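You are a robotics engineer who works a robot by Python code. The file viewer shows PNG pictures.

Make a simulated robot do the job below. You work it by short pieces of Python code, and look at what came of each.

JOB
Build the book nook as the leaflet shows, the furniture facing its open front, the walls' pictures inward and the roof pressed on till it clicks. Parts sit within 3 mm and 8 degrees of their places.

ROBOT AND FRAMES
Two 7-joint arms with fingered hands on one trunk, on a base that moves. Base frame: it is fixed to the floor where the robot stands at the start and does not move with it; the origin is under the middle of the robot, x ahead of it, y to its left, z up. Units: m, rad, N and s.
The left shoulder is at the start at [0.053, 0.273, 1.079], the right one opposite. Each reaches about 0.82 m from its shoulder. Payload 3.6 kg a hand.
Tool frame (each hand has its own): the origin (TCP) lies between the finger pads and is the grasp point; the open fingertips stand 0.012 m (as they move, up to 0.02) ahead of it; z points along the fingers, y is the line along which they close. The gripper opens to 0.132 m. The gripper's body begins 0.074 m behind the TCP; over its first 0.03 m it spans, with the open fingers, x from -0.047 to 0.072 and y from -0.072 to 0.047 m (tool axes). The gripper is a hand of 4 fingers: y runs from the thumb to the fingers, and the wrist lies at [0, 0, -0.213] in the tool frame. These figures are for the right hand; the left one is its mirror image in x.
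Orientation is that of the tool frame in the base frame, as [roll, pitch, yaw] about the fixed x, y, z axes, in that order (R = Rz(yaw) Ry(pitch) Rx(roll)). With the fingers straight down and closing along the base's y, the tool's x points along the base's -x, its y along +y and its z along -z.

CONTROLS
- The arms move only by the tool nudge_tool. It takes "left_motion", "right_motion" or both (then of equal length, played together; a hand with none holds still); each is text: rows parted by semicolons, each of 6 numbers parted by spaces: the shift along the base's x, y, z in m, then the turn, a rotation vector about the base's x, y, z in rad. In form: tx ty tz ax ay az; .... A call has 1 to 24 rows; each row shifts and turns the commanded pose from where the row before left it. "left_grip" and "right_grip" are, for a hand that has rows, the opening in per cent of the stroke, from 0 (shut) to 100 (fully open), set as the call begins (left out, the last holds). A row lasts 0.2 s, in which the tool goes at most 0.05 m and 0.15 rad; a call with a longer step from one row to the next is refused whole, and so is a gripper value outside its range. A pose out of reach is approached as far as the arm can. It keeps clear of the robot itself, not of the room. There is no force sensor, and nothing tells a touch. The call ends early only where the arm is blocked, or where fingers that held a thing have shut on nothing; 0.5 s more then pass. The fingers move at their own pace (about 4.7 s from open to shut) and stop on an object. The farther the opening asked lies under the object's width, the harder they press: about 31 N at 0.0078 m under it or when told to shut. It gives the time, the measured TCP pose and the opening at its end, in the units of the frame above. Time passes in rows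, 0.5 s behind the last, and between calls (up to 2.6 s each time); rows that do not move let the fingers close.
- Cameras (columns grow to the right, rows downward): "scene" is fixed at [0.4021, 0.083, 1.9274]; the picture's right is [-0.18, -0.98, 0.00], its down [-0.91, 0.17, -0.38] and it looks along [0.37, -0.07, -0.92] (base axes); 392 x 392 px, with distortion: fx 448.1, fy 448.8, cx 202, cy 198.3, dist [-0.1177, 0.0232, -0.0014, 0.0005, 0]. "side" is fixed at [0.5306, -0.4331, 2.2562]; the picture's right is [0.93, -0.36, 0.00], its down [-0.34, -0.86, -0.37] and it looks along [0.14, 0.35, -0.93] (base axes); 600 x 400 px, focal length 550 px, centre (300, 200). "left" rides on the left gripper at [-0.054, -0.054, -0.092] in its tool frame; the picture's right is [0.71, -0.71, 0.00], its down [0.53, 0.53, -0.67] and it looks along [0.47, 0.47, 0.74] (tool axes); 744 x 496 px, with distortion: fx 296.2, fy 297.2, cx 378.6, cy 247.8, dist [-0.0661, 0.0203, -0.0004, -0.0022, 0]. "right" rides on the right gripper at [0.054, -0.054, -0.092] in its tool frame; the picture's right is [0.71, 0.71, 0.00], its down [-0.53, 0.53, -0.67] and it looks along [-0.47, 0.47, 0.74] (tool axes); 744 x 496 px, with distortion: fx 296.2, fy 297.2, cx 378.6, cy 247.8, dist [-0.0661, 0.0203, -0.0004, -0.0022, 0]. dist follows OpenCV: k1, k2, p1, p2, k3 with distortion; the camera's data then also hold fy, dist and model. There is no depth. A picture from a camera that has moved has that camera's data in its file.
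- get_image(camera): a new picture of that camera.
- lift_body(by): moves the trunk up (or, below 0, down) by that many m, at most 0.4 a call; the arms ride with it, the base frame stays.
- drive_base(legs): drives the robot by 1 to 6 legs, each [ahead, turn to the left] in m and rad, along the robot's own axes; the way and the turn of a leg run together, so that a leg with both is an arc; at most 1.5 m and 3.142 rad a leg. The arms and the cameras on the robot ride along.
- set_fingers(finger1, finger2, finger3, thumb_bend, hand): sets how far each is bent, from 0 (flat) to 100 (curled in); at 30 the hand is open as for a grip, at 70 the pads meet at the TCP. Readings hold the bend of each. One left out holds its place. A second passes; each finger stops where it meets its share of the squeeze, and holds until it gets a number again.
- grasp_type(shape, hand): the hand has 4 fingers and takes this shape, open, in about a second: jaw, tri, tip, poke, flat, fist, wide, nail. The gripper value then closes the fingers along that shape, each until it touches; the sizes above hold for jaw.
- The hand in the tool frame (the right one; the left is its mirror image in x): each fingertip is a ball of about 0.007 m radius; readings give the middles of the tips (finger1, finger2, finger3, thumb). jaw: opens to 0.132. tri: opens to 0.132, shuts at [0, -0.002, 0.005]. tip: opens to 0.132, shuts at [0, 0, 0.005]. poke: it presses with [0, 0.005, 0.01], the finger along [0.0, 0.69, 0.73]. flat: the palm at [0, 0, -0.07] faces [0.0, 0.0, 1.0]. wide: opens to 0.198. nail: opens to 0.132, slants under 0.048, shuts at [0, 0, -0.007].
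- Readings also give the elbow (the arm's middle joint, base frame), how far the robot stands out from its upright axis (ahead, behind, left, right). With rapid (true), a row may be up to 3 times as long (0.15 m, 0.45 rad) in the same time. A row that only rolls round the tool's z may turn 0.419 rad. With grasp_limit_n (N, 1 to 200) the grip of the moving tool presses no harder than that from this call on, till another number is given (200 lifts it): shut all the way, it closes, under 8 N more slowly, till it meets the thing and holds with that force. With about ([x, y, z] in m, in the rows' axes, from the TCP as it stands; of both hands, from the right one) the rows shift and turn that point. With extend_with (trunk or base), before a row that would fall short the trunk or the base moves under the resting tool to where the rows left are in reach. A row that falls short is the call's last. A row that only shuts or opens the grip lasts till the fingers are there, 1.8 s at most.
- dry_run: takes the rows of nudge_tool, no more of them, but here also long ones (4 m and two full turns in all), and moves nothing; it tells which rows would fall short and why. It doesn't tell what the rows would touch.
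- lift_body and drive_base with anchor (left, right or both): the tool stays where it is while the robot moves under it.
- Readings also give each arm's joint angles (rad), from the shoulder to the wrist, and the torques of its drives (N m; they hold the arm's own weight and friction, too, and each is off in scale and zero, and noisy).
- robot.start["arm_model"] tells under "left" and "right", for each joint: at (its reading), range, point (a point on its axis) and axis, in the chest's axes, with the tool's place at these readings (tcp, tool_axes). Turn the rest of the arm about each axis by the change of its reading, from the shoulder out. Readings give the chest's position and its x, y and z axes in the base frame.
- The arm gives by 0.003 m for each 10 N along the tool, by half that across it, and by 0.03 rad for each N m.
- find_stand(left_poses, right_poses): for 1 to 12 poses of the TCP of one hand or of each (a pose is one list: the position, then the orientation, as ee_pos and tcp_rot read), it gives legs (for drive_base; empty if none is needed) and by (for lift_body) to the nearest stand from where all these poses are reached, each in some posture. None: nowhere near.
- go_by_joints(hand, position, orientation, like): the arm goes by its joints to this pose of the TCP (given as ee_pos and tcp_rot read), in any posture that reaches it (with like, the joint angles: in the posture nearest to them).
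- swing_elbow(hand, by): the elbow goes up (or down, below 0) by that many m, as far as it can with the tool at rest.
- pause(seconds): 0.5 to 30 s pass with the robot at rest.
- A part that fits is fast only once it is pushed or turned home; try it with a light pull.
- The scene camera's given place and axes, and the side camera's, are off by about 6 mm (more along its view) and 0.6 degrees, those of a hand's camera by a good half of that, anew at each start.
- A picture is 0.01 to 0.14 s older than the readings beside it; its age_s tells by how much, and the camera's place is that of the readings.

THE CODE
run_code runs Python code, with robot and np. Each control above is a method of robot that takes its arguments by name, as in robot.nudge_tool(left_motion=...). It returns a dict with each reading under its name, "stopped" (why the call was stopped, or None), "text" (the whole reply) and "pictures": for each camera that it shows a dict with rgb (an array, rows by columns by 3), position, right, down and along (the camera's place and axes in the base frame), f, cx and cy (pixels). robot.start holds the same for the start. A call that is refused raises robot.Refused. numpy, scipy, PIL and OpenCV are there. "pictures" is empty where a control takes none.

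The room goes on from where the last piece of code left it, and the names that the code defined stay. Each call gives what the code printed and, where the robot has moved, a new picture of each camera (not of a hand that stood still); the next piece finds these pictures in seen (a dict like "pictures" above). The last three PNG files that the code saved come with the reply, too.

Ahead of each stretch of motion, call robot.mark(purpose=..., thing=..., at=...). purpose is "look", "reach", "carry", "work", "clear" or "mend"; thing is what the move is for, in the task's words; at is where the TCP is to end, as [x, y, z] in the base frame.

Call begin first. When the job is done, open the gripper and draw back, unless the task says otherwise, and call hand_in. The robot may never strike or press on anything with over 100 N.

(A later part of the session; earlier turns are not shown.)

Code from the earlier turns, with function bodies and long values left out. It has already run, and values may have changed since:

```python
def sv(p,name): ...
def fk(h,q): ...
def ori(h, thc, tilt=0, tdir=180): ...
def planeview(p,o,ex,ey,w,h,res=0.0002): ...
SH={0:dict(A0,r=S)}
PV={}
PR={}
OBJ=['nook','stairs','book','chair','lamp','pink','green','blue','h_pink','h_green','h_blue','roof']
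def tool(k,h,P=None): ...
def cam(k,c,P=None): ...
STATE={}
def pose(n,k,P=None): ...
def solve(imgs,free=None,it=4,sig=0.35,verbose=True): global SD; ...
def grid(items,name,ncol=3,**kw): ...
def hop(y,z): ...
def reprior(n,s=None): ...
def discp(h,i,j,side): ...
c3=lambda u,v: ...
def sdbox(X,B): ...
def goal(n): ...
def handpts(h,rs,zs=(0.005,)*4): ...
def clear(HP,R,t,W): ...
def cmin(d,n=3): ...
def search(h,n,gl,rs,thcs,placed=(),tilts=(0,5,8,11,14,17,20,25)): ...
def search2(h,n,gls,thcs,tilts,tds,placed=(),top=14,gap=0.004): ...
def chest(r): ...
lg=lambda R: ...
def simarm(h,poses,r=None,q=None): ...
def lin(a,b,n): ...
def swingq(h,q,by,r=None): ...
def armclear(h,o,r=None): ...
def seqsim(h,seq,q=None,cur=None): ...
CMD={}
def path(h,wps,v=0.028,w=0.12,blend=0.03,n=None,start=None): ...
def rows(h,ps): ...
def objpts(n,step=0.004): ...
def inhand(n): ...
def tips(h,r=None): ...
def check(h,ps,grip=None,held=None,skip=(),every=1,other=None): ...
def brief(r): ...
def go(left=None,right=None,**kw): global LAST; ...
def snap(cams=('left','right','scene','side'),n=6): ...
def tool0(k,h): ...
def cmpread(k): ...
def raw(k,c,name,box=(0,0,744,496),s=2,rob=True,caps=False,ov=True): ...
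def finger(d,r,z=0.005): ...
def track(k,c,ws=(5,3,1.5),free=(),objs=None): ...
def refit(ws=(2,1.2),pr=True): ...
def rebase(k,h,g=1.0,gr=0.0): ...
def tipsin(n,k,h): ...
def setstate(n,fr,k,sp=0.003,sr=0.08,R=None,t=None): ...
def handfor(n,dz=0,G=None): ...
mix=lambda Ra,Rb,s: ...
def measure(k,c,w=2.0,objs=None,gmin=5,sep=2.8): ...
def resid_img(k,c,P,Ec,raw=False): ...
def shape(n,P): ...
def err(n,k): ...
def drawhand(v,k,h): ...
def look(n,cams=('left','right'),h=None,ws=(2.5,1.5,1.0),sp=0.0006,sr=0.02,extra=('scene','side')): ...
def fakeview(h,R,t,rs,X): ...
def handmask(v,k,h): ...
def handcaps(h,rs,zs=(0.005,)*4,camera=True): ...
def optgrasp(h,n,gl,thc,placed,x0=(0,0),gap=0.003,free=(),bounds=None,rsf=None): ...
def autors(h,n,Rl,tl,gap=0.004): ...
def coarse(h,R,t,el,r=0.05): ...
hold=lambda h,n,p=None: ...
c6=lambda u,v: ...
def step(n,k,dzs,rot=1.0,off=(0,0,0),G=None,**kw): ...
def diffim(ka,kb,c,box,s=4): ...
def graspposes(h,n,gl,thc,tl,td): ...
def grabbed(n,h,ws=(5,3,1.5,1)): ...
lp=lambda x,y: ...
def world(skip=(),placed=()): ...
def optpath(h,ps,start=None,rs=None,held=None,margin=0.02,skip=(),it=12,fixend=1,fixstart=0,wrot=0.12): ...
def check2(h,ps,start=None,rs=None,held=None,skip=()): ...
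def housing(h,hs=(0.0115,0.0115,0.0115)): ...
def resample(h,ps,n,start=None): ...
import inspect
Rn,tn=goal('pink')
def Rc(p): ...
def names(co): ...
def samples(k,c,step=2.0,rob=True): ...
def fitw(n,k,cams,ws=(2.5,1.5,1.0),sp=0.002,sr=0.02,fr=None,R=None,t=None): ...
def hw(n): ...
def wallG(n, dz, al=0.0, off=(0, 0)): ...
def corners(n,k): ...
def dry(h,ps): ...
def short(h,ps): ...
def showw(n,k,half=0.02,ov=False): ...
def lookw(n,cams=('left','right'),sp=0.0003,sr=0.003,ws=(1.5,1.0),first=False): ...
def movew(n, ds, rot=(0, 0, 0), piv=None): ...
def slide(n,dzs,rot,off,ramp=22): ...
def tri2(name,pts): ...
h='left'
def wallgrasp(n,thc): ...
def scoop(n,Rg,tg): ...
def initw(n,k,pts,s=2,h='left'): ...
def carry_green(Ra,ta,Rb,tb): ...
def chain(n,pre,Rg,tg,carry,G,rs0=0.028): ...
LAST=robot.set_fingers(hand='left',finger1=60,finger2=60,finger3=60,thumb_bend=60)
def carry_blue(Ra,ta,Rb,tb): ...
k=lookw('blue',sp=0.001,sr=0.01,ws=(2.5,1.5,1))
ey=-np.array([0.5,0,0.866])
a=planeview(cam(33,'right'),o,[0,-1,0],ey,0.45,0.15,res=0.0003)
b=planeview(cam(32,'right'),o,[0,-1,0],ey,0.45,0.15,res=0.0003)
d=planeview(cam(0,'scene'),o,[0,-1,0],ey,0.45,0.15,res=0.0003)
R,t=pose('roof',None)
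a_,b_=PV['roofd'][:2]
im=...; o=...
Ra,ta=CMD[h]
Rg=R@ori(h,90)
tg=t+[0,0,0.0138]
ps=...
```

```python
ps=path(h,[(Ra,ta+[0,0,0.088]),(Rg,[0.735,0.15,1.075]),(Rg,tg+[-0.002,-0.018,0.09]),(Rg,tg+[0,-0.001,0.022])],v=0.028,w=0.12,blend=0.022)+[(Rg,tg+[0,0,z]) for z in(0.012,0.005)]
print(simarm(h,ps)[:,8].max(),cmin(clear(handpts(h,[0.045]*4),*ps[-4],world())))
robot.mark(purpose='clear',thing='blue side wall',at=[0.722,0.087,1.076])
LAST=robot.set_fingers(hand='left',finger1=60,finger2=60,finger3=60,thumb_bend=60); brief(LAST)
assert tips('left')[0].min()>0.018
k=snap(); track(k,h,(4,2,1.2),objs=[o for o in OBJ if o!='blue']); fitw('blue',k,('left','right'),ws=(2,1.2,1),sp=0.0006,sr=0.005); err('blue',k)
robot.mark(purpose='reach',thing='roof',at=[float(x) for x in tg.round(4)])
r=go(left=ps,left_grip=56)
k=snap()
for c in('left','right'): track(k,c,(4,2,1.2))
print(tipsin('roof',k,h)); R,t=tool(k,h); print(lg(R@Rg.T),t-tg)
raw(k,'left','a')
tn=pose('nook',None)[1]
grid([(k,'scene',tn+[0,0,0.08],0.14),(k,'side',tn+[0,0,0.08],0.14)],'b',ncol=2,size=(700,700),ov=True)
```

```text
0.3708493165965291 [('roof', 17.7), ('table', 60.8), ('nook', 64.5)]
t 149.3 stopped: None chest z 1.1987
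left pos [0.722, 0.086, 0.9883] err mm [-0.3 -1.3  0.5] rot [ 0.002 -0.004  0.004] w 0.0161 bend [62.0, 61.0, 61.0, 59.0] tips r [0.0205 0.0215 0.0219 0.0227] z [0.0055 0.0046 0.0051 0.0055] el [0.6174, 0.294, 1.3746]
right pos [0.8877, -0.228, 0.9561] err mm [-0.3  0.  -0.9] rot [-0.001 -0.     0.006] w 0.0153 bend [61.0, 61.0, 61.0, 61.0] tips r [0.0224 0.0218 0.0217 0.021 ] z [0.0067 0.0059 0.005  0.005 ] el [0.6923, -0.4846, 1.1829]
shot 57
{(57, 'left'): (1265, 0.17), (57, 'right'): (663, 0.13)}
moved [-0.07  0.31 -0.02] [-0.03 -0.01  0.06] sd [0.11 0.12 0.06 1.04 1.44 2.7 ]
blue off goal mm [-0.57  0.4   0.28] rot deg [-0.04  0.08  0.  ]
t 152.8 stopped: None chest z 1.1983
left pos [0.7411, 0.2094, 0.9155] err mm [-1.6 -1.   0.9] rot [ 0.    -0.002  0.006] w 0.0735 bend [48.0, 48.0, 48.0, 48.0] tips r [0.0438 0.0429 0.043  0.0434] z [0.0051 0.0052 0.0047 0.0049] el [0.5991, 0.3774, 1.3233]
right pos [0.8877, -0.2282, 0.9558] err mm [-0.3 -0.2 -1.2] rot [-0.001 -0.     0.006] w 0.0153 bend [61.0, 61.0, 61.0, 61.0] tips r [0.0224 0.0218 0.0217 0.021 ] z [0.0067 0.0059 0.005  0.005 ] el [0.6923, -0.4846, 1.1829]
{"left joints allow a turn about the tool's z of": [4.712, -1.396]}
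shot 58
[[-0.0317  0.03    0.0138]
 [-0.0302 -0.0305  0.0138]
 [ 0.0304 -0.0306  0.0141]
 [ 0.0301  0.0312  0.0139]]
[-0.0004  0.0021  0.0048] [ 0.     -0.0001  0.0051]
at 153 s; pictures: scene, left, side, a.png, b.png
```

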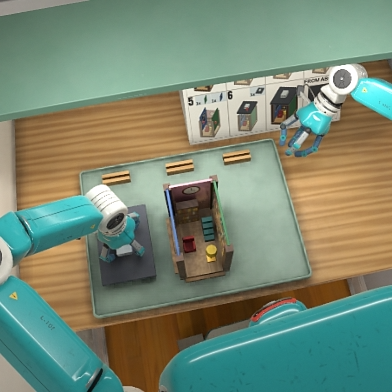

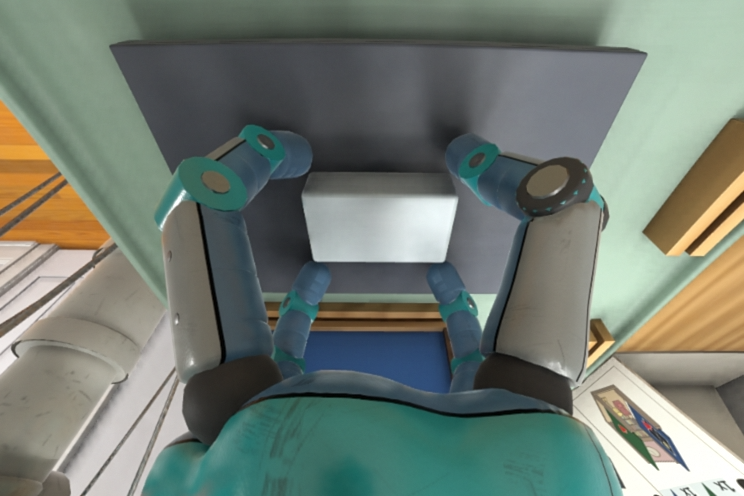

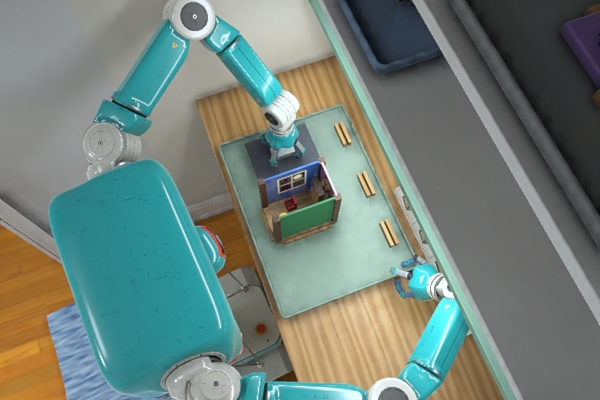

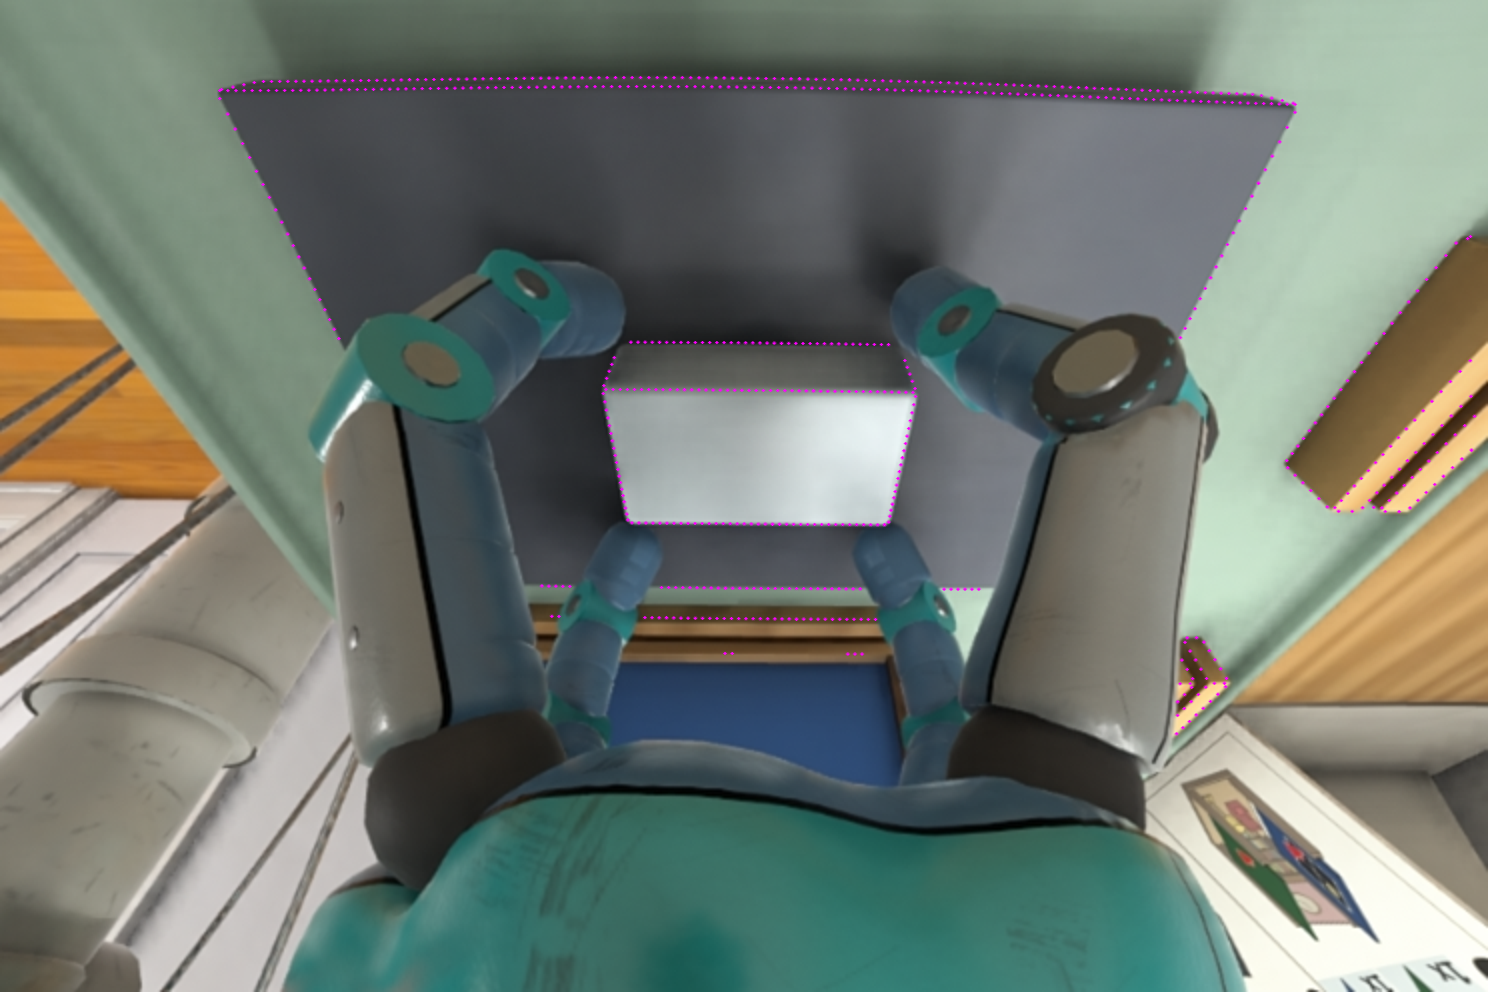

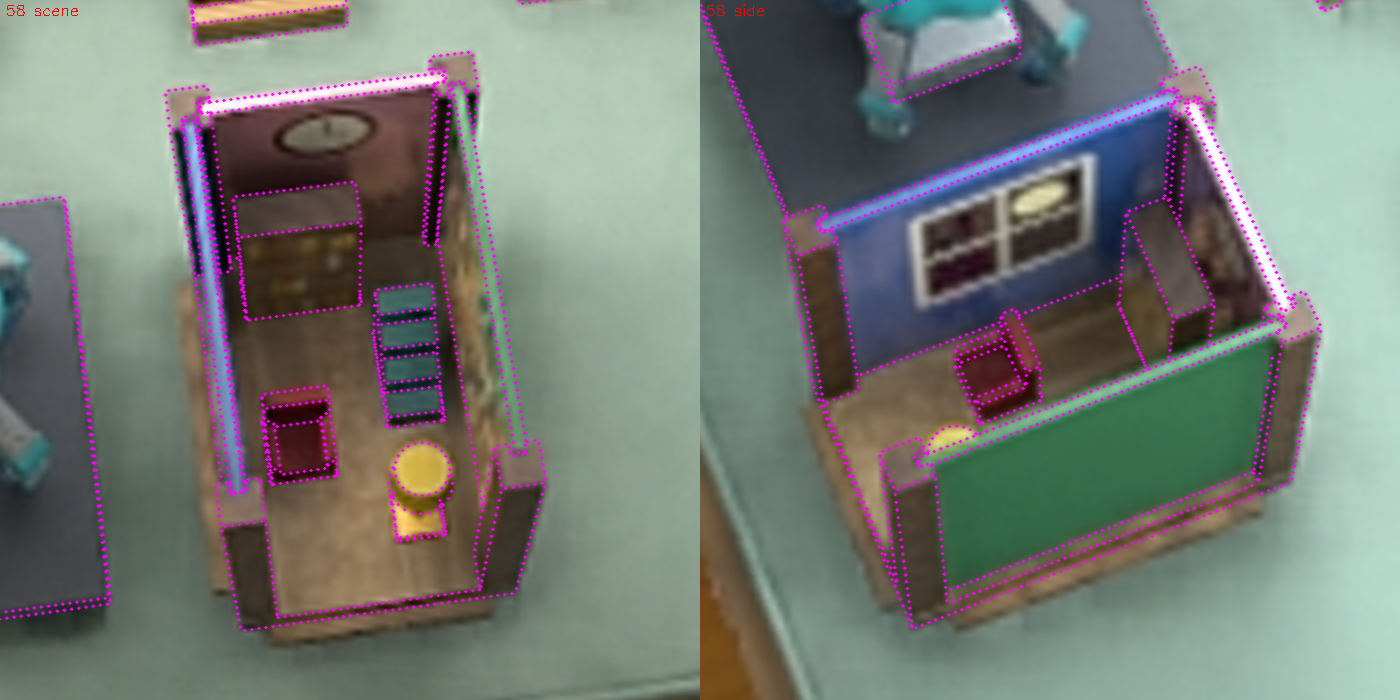

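```python
imgs=[(58,'left'),(42,'right'),(4,'left'),(30,'right'),(58,'right'),(56,'left'),(2,'left'),(3,'left'),(32,'left')]
print(PV['roofd'],PV['roof'],PR['roofd'])
for w_ in(1.5,1):
    for a in imgs: measure(*a,w_,sep=2.4)
    solve(imgs,free=['roofd','roof'],it=2)
print(PV['roofd'],PV['roof'])
Ra,ta=CMD[h]
r=go(left=[(Ra,ta+[0,0,-z*1e-3]) for z in(3,5.3,5.6,5.6,5.6,5.6)],left_grip=0,grasp_limit_n=30)
k=snap(); track(k,h,(4,2,1.2),objs=[o for o in OBJ if o!='roof']); track(k,'right',(2,1.2))
fitw('roof',k,(h,'right'),ws=(4,2.5,1.5,1),fr=h,sp=0.001)
print(tipsin('roof',k,h)); R,t=pose('roof',k); print(t,lg(R))
raw(k,'left','a')
```

```text
[0.0905 0.0635 0.027  0.0111 0.0296 0.0176 0.0186] [0.7427 0.2104 0.0007] (array([0.0904, 0.0636, 0.0255, 0.006 , 0.0299, 0.0176, 0.0187]), array([0.003 , 0.003 , 0.003 , 0.0007, 0.003 , 0.003 , 0.003 ]))
{(58, 'left'): (912, 0.22), (42, 'right'): (812, 0.13), (4, 'left'): (718, 0.26), (30, 'right'): (999, 0.15), (58, 'right'): (655, 0.14), (56, 'left'): (1347, 0.15), (2, 'left'): (1045, 0.25), (3, 'left'): (792, 0.21), (32, 'left'): (1151, 0.12)}
{(58, 'left'): (832, 0.19), (42, 'right'): (804, 0.13), (4, 'left'): (719, 0.27), (30, 'right'): (940, 0.14), (58, 'right'): (648, 0.13), (56, 'left'): (1346, 0.14), (2, 'left'): (984, 0.21), (3, 'left'): (765, 0.2), (32, 'left'): (1150, 0.12)}
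[0.0904 0.0634 0.0268 0.0114 0.0295 0.0174 0.0188] [ 0.7427  0.2105 -0.0006]
t 154.4 stopped: None chest z 1.1984
left pos [0.7414, 0.2093, 0.9089] err mm [-1.3 -1.1 -0.1] rot [ 0.    -0.002  0.006] w 0.0503 bend [56.0, 56.0, 56.0, 55.0] tips r [0.0307 0.0305 0.0299 0.0295] z [0.0039 0.004  0.0035 0.0043] el [0.6051, 0.3743, 1.3169]
right pos [0.8877, -0.228, 0.9561] err mm [-0.3  0.  -0.9] rot [-0.001 -0.     0.006] w 0.0153 bend [61.0, 61.0, 61.0, 61.0] tips r [0.0224 0.0218 0.0217 0.021 ] z [0.0067 0.0059 0.005  0.005 ] el [0.6923, -0.4846, 1.1829]
{"left joints allow a turn about the tool's z of": [4.712, -1.396]}
shot 59
{(59, 'left'): (765, 0.21), (59, 'right'): (655, 0.14)}
moved [0.89 0.69 0.06] [ 0.62 -0.67 -0.07] sd [0.04 0.04 0.05 0.97 0.9  0.37]
[[-0.0223  0.0216  0.0087]
 [-0.0216 -0.0218  0.0093]
 [ 0.0208 -0.021   0.0098]
 [ 0.0206  0.0207  0.0083]]
[0.7428 0.2095 0.8957] [0.0161 0.0013 0.0006]
at 154 s; pictures: scene, left, side, a.png
```

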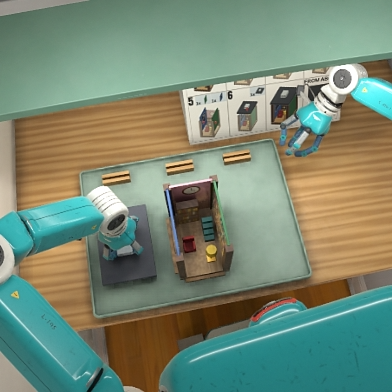

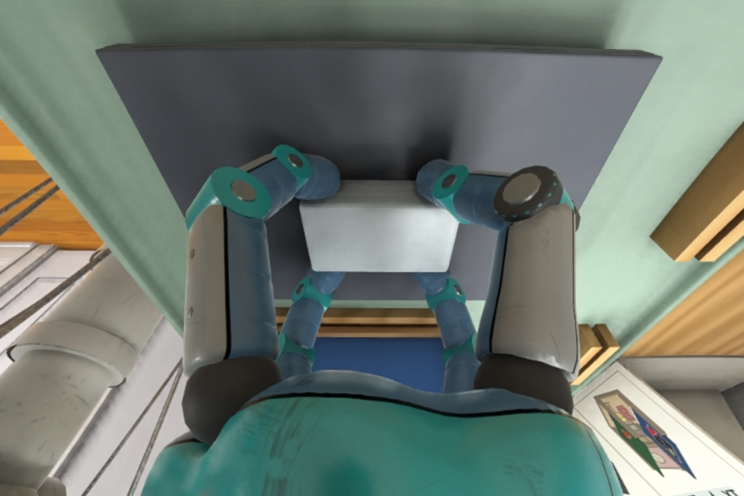

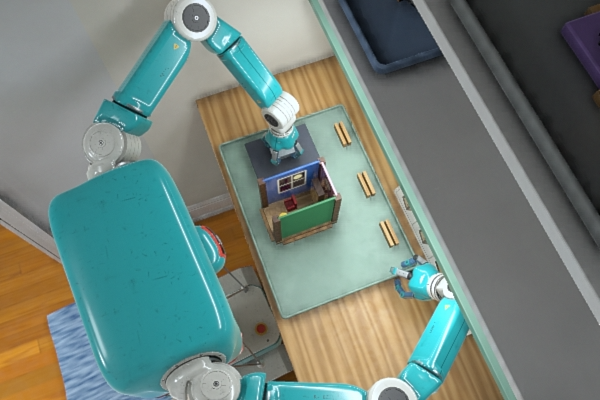

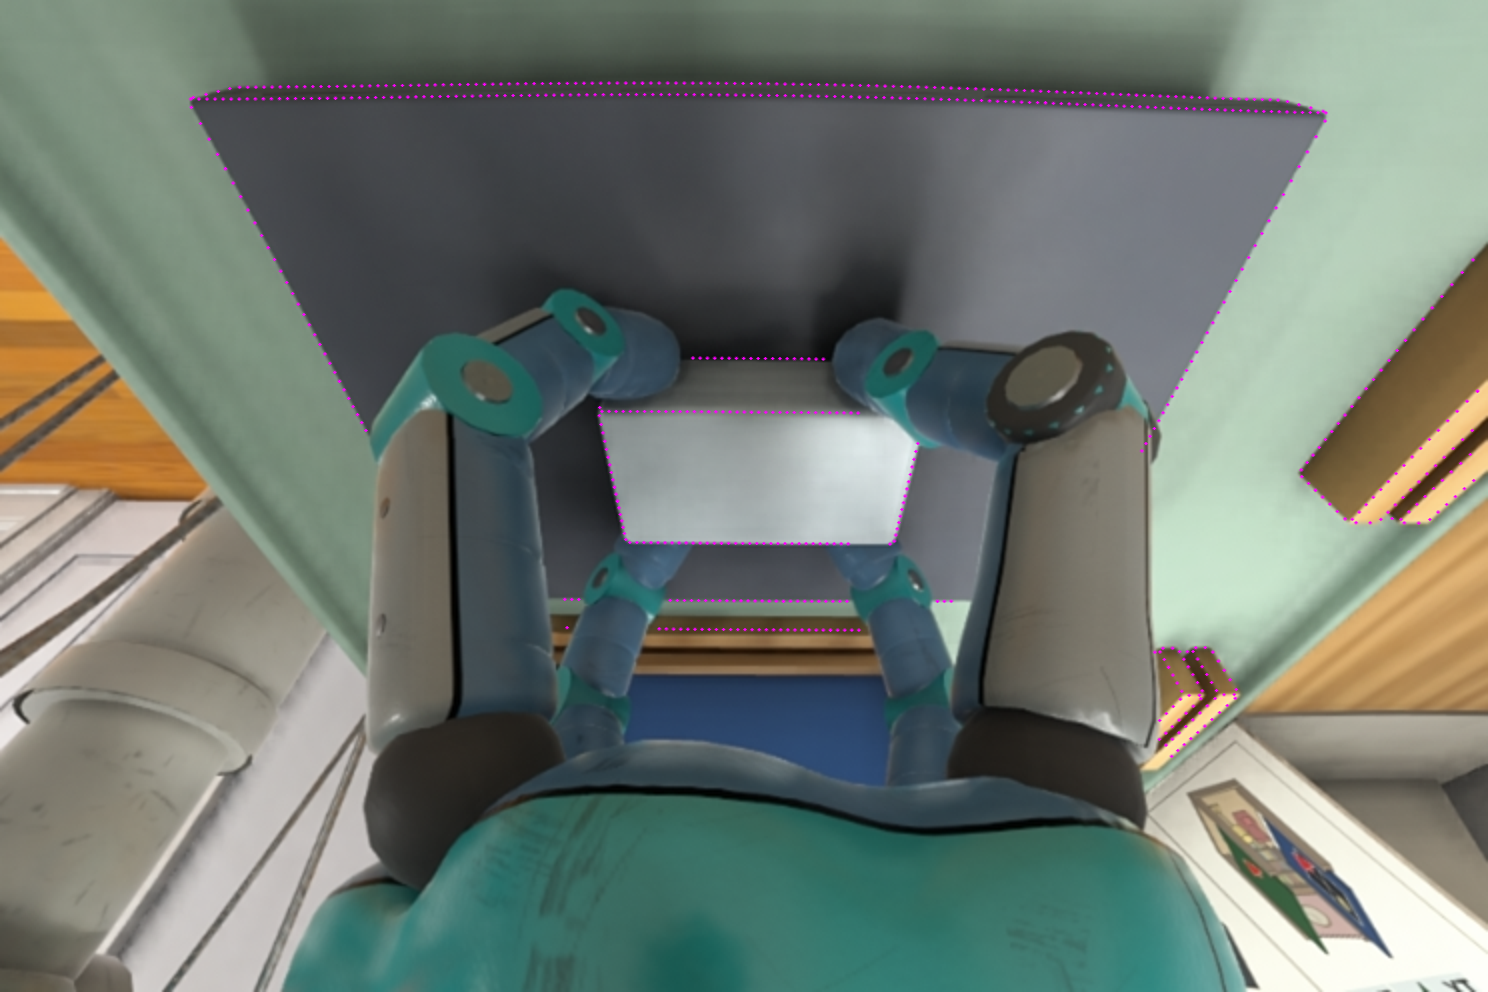

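```python
exec(inspect.getsource(goal).replace("H+PV['roofd'][3]","H+0.004"))
Ra,ta=CMD[h]; Rb,tb=handfor('roof',dz=0.0075+0.016); Rb=mix(Ra,Rb,0.5)
ps=path(h,[(Ra,ta+[0,0,0.025]),(Ra,ta+[-0.003,-0.024,0.09]),(mix(Ra,Rb,0.5),[0.738,0.182,tb[2]+0.012]),(Rb,tb+[0.002,0.02,0.012]),(Rb,tb)],v=0.025,w=0.1,blend=0.02)
ps=[(Ra,ta+[0,0,0.003])]+ps
check2(h,ps,held='roof'); assert short(h,ps) is None and simarm(h,ps)[:,8].max()<0.383
robot.mark(purpose='carry',thing='roof',at=[float(x) for x in handfor('roof')[1].round(4)])
r=go(left=ps)
def lookr(sp=0.0003,sr=0.003,ws=(1.5,1.0),first=False):
    k=snap(); n='roof'
    for c in('left','right'): track(k,c,(3,2,1.2),objs=[o for o in OBJ if o!=n])
    if first: fitw(n,k,('left',),ws=(4,2.5),sp=0.001,sr=0.02)
    fitw(n,k,('left','right','scene','side'),ws=ws,sp=sp,sr=sr); err(n,k); return k
k=lookr(first=True,sp=0.001,sr=0.01,ws=(2.5,1.5,1))
raw(k,'left','a',box=(0,0,744,400)); raw(k,'right','b',box=(0,130,250,400),s=4)
```

```text
0 [0.743 0.21  0.912] step 3 0.00 el [0.374 1.319] [('table', 29.0), ('nook', 73.4)] [('table', 15.7)]
1 [0.743 0.21  0.918] step 6 0.00 el [0.376 1.322] [('table', 33.1), ('nook', 73.4)] [('table', 19.8)]
2 [0.742 0.208 0.936] step 18 0.00 el [0.377 1.333] [('table', 43.3), ('nook', 71.1)] [('table', 30.0)]
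3 [0.741 0.201 0.959] step 24 0.00 el [0.377 1.345] [('table', 62.9), ('nook', 64.6)] [('nook', 43.1)]
4 [0.74  0.193 0.981] step 24 0.00 el [0.375 1.357] [('nook', 56.7), ('blue', 59.7)] [('nook', 34.9)]
5 [0.74  0.187 1.004] step 24 0.00 el [0.374 1.368] [('nook', 51.4), ('blue', 53.9)] [('nook', 29.1)]
6 [0.739 0.185 1.028] step 24 0.00 el [0.376 1.378] [('nook', 50.9), ('blue', 53.4)] [('nook', 27.0)]
7 [0.739 0.184 1.052] step 24 0.00 el [0.378 1.387] [('nook', 54.5), ('blue', 56.2)] [('nook', 26.0)]
8 [0.738 0.183 1.076] step 24 0.00 el [0.379 1.396] [('nook', 60.3), ('blue', 61.0)] [('nook', 25.4)]
9 [0.737 0.175 1.093] step 19 0.00 el [0.375 1.403] [('nook', 68.3), ('blue', 68.8)] [('nook', 25.3)]
10 [0.735 0.155 1.097] step 20 0.00 el [0.363 1.408] [('blue', 58.7), ('nook', 64.5)] [('nook', 26.2)]
11 [0.732 0.131 1.097] step 24 0.00 el [0.347 1.411] [('blue', 45.7), ('nook', 56.3)] [('nook', 27.3)]
12 [0.73  0.108 1.097] step 24 0.00 el [0.33  1.415] [('blue', 41.6), ('nook', 55.3)] [('nook', 27.6)]
13 [0.727 0.084 1.097] step 24 0.00 el [0.312 1.417] [('blue', 42.0), ('nook', 56.5)] [('nook', 27.9)]
14 [0.725 0.06  1.095] step 24 0.00 el [0.294 1.418] [('blue', 39.4), ('nook', 57.9)] [('nook', 26.0)]
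15 [0.723 0.044 1.09 ] step 18 0.00 el [0.279 1.417] [('blue', 37.9), ('green', 47.6)] [('nook', 20.3)]
16 [0.722 0.036 1.085] step 9 0.00 el [0.272 1.416] [('blue', 38.1), ('green', 39.0)] [('nook', 15.6)]
q [ 2.2   0.74 -1.9   1.88 -0.96  1.08  1.97] min [ 1.83  0.74 -2.17  1.88 -1.38  0.81  1.69] max [ 2.2   1.11 -1.9   1.98 -0.96  1.17  1.97]
t 158.5 stopped: None chest z 1.1993
left pos [0.7221, 0.0336, 1.0856] err mm [-0.1 -2.1  0.3] rot [0.001 0.    0.006] w 0.0501 bend [56.0, 56.0, 56.0, 55.0] tips r [0.0307 0.0305 0.0299 0.0295] z [0.0039 0.004  0.0035 0.0043] el [0.5988, 0.2716, 1.4202]
right pos [0.8878, -0.2279, 0.9564] err mm [-0.2  0.1 -0.6] rot [-0.001 -0.     0.006] w 0.0153 bend [61.0, 61.0, 61.0, 61.0] tips r [0.0224 0.0218 0.0217 0.021 ] z [0.0067 0.0059 0.005  0.005 ] el [0.6923, -0.4846, 1.1829]
{"left joints allow a turn about the tool's z of": [5.236, -1.745]}
shot 60
{(60, 'left'): (989, 0.21)}
moved [ 0.05 -0.01 -0.06] [ 0.26 -0.09  0.03] sd [0.04 0.04 0.05 1.19 1.09 0.38]
{(60, 'left'): (967, 0.23), (60, 'right'): (768, 0.16), (60, 'scene'): (160, 0.18), (60, 'side'): (141, 0.21)}
moved [ 0.03  0.   -0.01] [-0.03 -0.04  0.  ] sd [0.03 0.04 0.05 0.93 0.82 0.38]
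roof off goal mm [ 0.08 -0.43 23.84] rot deg [0.73 0.05 0.07]
at 158 s; pictures: scene, left, side, a.png, b.png
```

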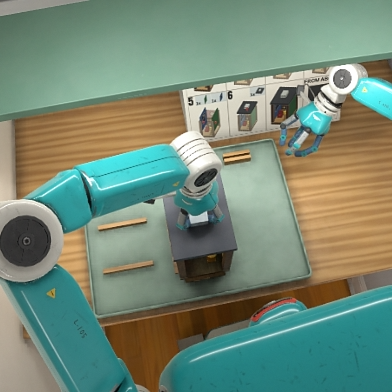

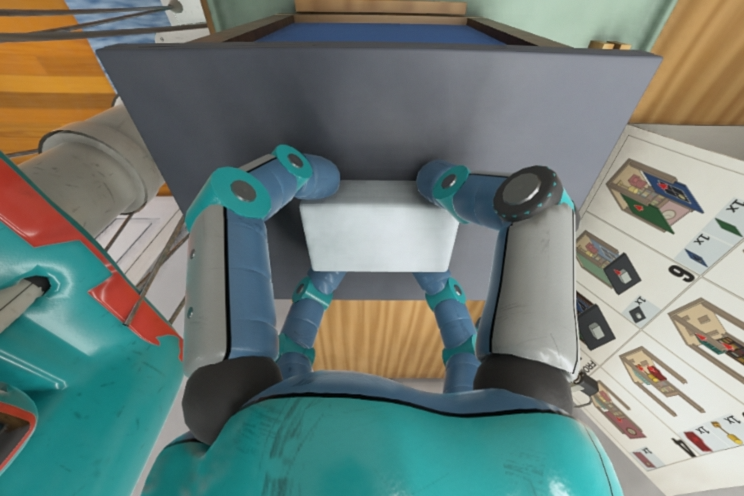

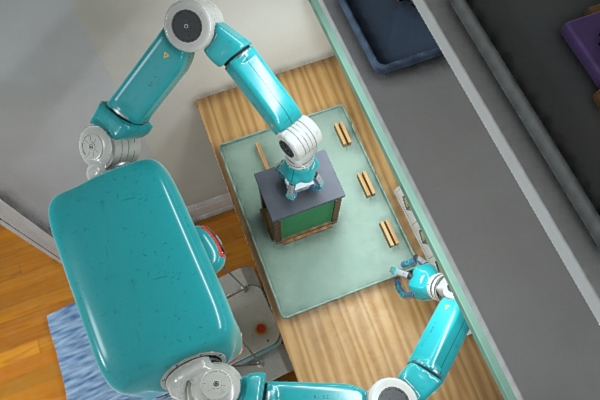

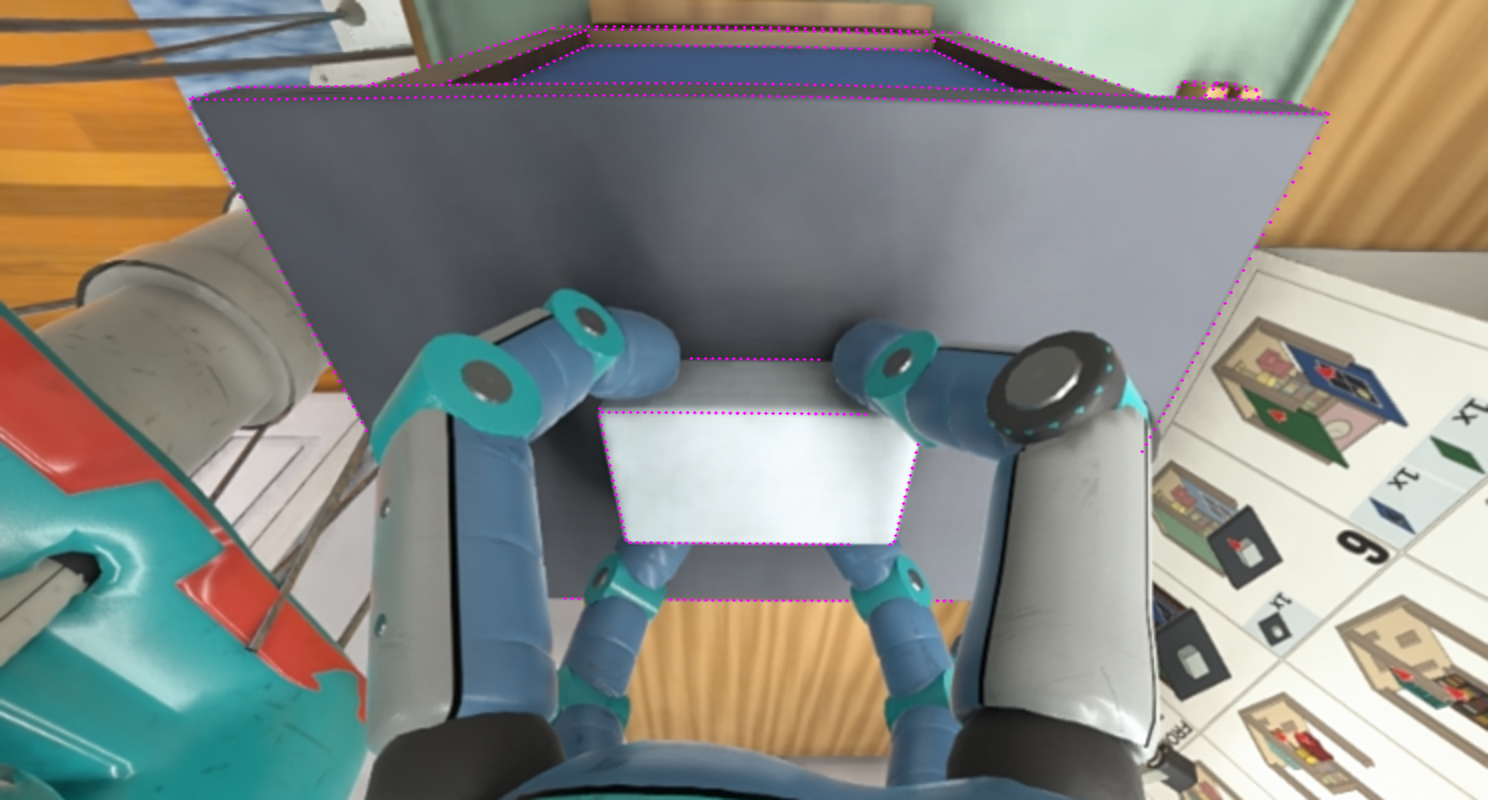

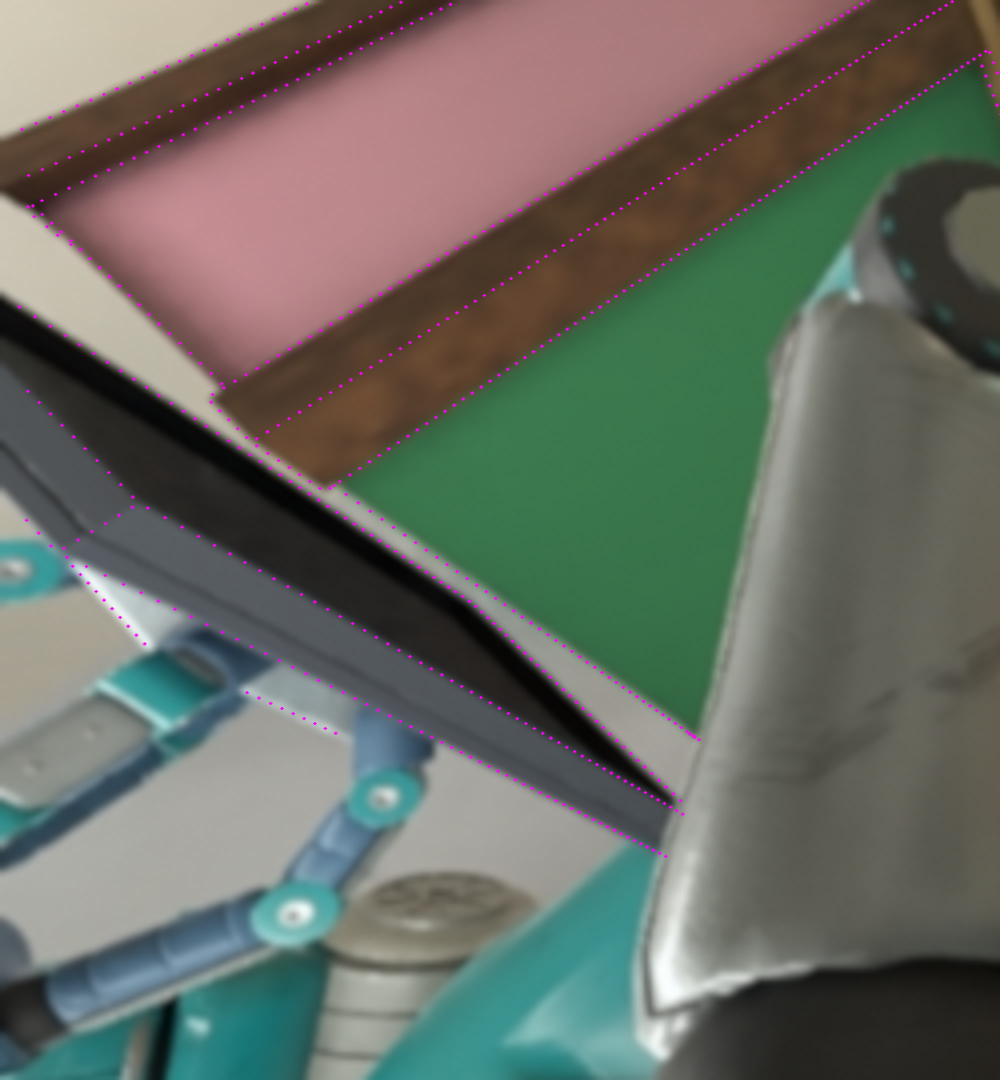

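```python
nm=STATE['roof'][1]; base=PV[nm].copy()
for cams in(('left',),('right','scene','side'),('left','right','scene','side')):
    PV[nm][:]=base; solve([(k,c) for c in cams],free=[nm],it=3,verbose=False); print(cams,(SD[nm]*1000).round(2)); err('roof',k)
tn=goal('roof')[1]
grid([(k,'right',tn+[0.03,-0.02,0.005],0.11)],'a',ncol=1,size=(1400,600),ov=False)
grid([(k,'right',tn+[0.03,-0.02,0.005],0.11)],'b',ncol=1,size=(1400,600),ov=True)
grid([(k,'scene',tn+[-0.03,0,-0.03],0.13),(k,'side',tn+[0,-0.02,-0.03],0.13)],'c',ncol=2,size=(700,700),ov=True)
print(LAST['left_joint torques'])
```

```text
('left',) [0.04 0.04 0.05 1.17 1.06 0.38]
roof off goal mm [-0.04 -0.37 23.73] rot deg [ 0.78 -0.05  0.07]
('right', 'scene', 'side') [0.16 0.13 0.11 1.53 1.17 1.77]
roof off goal mm [ 0.04 -0.63 23.83] rot deg [0.6  0.14 0.21]
('left', 'right', 'scene', 'side') [0.03 0.04 0.05 0.93 0.82 0.38]
roof off goal mm [ 0.08 -0.43 23.84] rot deg [0.73 0.05 0.07]
[11.42, 4.08, 4.44, -2.59, 0.08, -0.03, -0.06]
at 158 s; pictures: a.png, b.png, c.png
```

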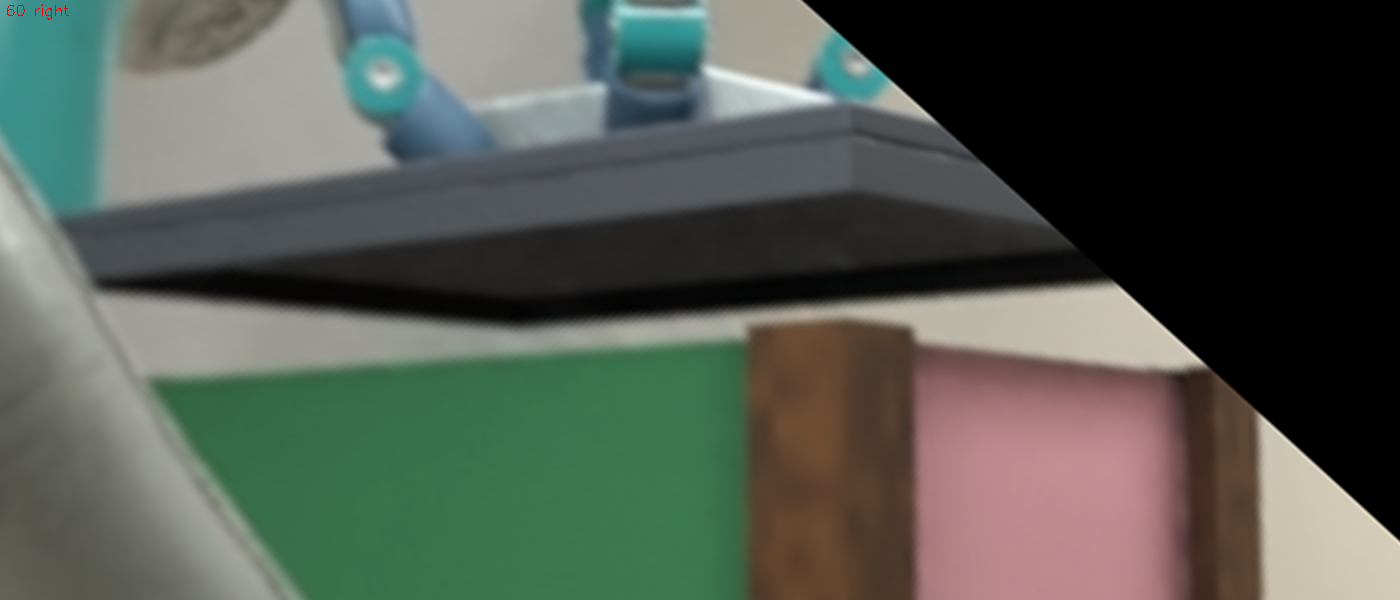

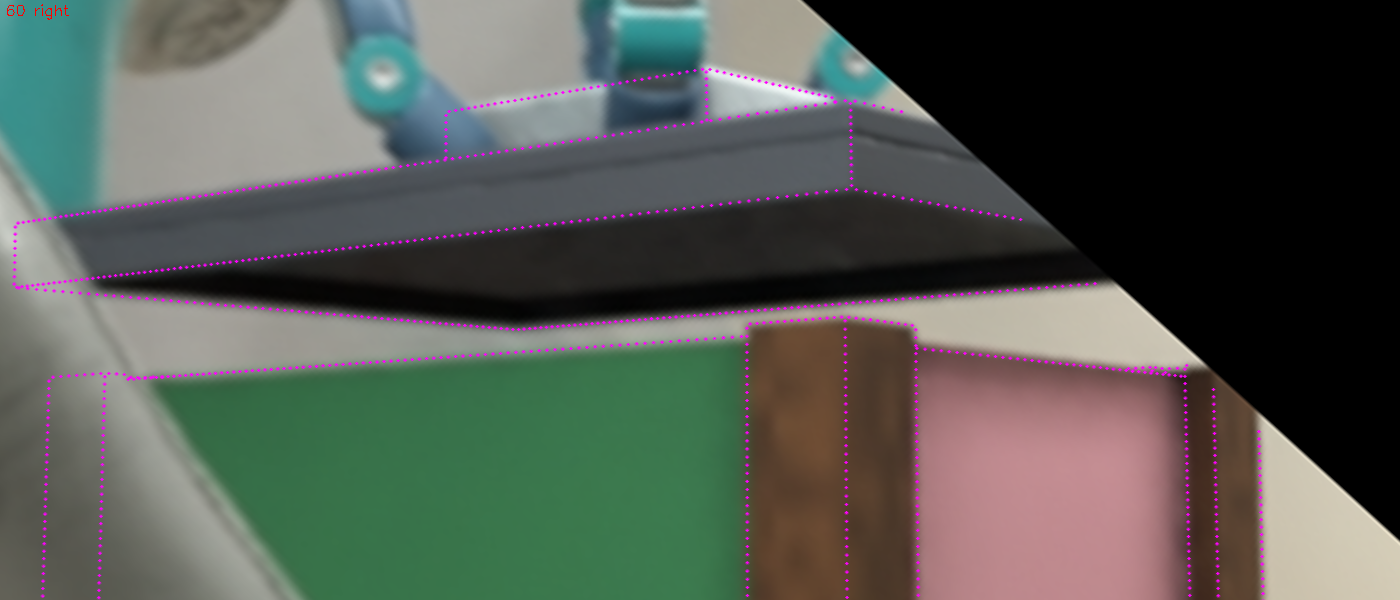

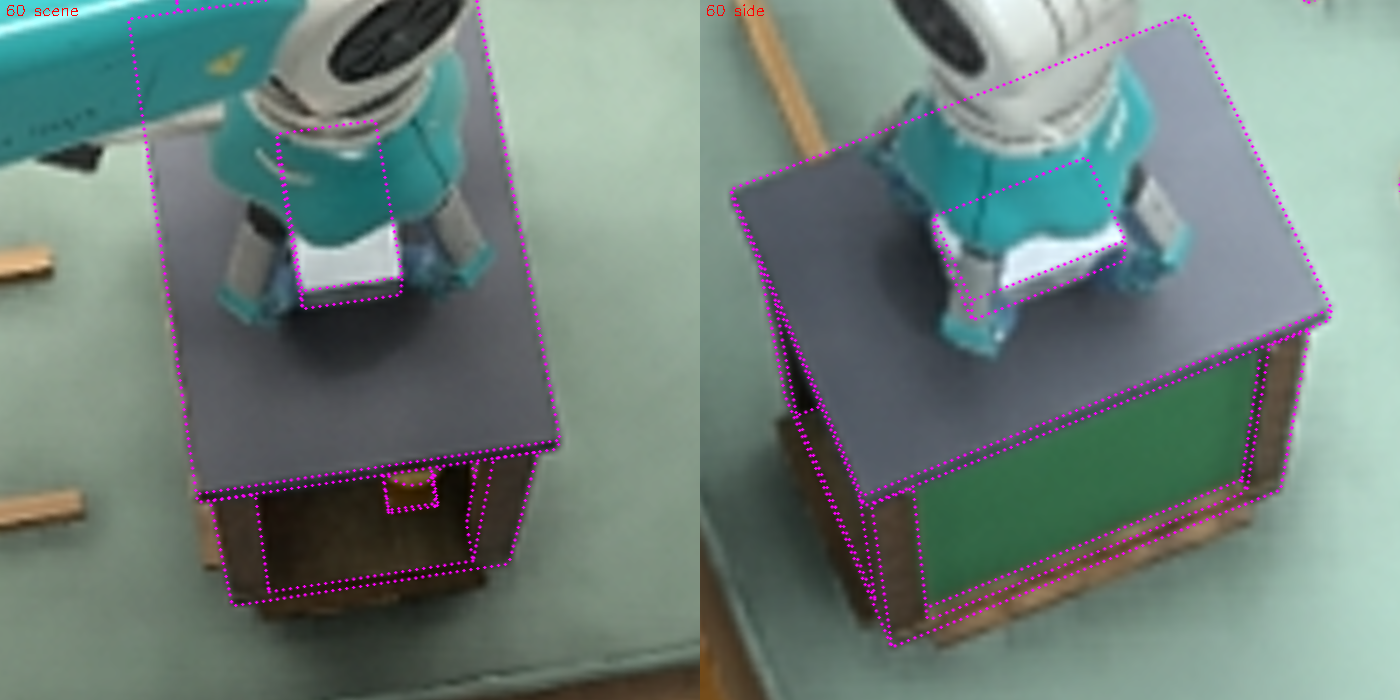

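```python
r=go(left=movew('roof',[(0,0.1,-3),(0,0.25,-7.5),(0,0.35,-11.5),(0,0.35,-14.2)],rot=(-10,0,-1.5)))
k=lookr(); tq0=np.array(LAST['left_joint torques']); print(tq0)
grid([(k,'right',tn+[0.03,-0.02,0.005],0.11)],'a',ncol=1,size=(1400,600),ov=False)
```

```text
t 159.8 stopped: None chest z 1.1993
left pos [0.722, 0.0348, 1.0709] err mm [-0.2 -1.4 -0.2] rot [0.002 0.003 0.004] w 0.0501 bend [56.0, 56.0, 56.0, 55.0] tips r [0.0307 0.0305 0.0299 0.0295] z [0.0039 0.004  0.0035 0.0043] el [0.6049, 0.2722, 1.4078]
right pos [0.8877, -0.228, 0.9561] err mm [-0.3  0.  -0.9] rot [-0.001 -0.     0.006] w 0.0153 bend [61.0, 61.0, 61.0, 61.0] tips r [0.0224 0.0218 0.0217 0.021 ] z [0.0067 0.0059 0.005  0.005 ] el [0.6923, -0.4846, 1.1829]
{"left joints allow a turn about the tool's z of": [5.236, -1.745]}
shot 61
{(61, 'left'): (948, 0.27), (61, 'right'): (679, 0.14), (61, 'scene'): (160, 0.15), (61, 'side'): (138, 0.22)}
moved [0.   0.05 0.07] [-0.08 -0.17 -0.03] sd [0.04 0.04 0.05 0.91 0.94 0.4 ]
roof off goal mm [0.64 0.32 9.84] rot deg [0.35 0.39 0.05]
[11.78  4.23  4.67 -2.47  0.01  0.04 -0.07]
at 160 s; pictures: scene, left, side, a.png
```

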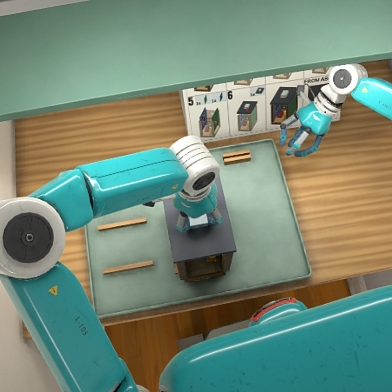

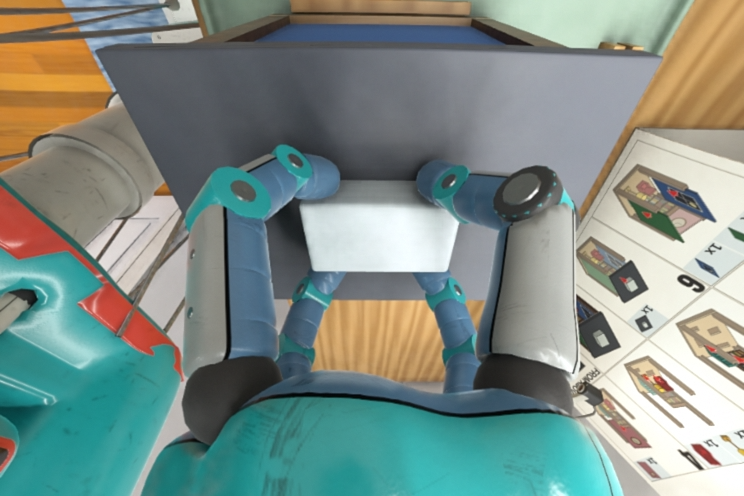

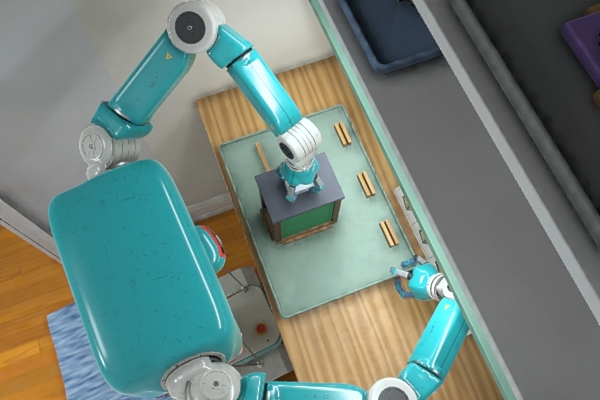

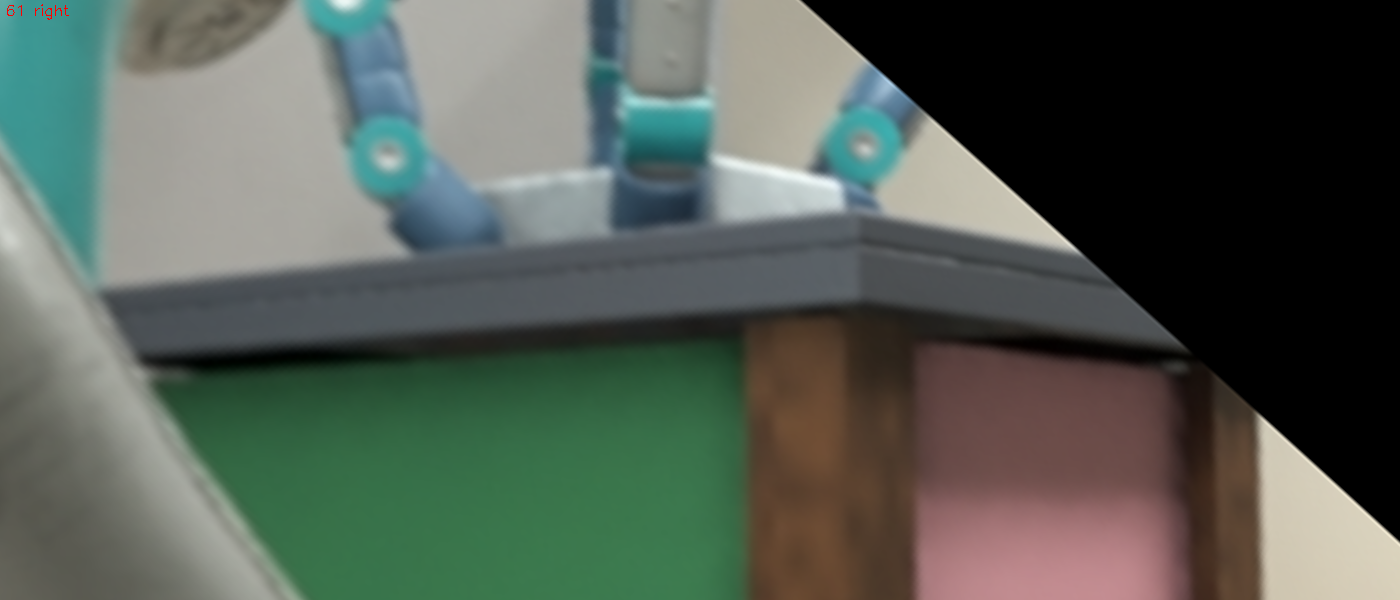

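```python
r=go(left=movew('roof',[(-0.5,-0.25,-0.9),(-0.6,-0.3,-2.2),(-0.6,-0.3,-3.8),(-0.6,-0.3,-5.6)]))
def force():
    q=np.array(LAST['left_joint angles']); C,CR=chest(LAST); x,Rx,P,A=fk('left',q); J=np.cross(A,x-P)@CR.T; d=np.array(LAST['left_joint torques'])-tq0
    print('force on hand',(-np.linalg.lstsq(J,d,rcond=None)[0]).round(1),'z only %.1f'%(-J[:,2]@d/(J[:,2]@J[:,2])),'z lag mm %.2f'%(1000*(tool(max(SH),'left')[1][2]-CMD['left'][1][2])))
k=lookr(sp=0.001,sr=0.01,ws=(2.5,1.5,1)); force(); print(tipsin('roof',k,h))
grid([(k,'right',tn+[0.03,-0.02,0.005],0.11)],'a',ncol=1,size=(1400,600),ov=False)
```

```text
t 161.1 stopped: None chest z 1.1993
left pos [0.7209, 0.0344, 1.0657] err mm [-0.7 -1.5  0.2] rot [0.002 0.003 0.004] w 0.0501 bend [56.0, 56.0, 56.0, 55.0] tips r [0.0307 0.0305 0.0299 0.0295] z [0.0039 0.004  0.0035 0.0043] el [0.6021, 0.2709, 1.4084]
right pos [0.8878, -0.2281, 0.956] err mm [-0.2 -0.1 -1. ] rot [-0.001 -0.     0.006] w 0.0153 bend [61.0, 61.0, 61.0, 61.0] tips r [0.0224 0.0218 0.0217 0.021 ] z [0.0067 0.0059 0.005  0.005 ] el [0.6923, -0.4846, 1.1829]
{"left joints allow a turn about the tool's z of": [5.236, -1.745]}
shot 62
{(62, 'left'): (951, 0.28), (62, 'right'): (632, 0.14), (62, 'scene'): (154, 0.18), (62, 'side'): (138, 0.21)}
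moved [ 0.02 -0.03 -0.16] [ 0.2  -0.08  0.02] sd [0.03 0.03 0.06 0.96 1.04 0.35]
roof off goal mm [0.18 0.21 3.48] rot deg [ 0.5   0.33 -0.05]
force on hand [-0.2  0.3 -0.4] z only -0.6 z lag mm -0.37
[[-0.0224  0.0218  0.0083]
 [-0.0217 -0.0216  0.0094]
 [ 0.0208 -0.0208  0.0099]
 [ 0.0206  0.0209  0.008 ]]
at 161 s; pictures: scene, left, side, a.png
```

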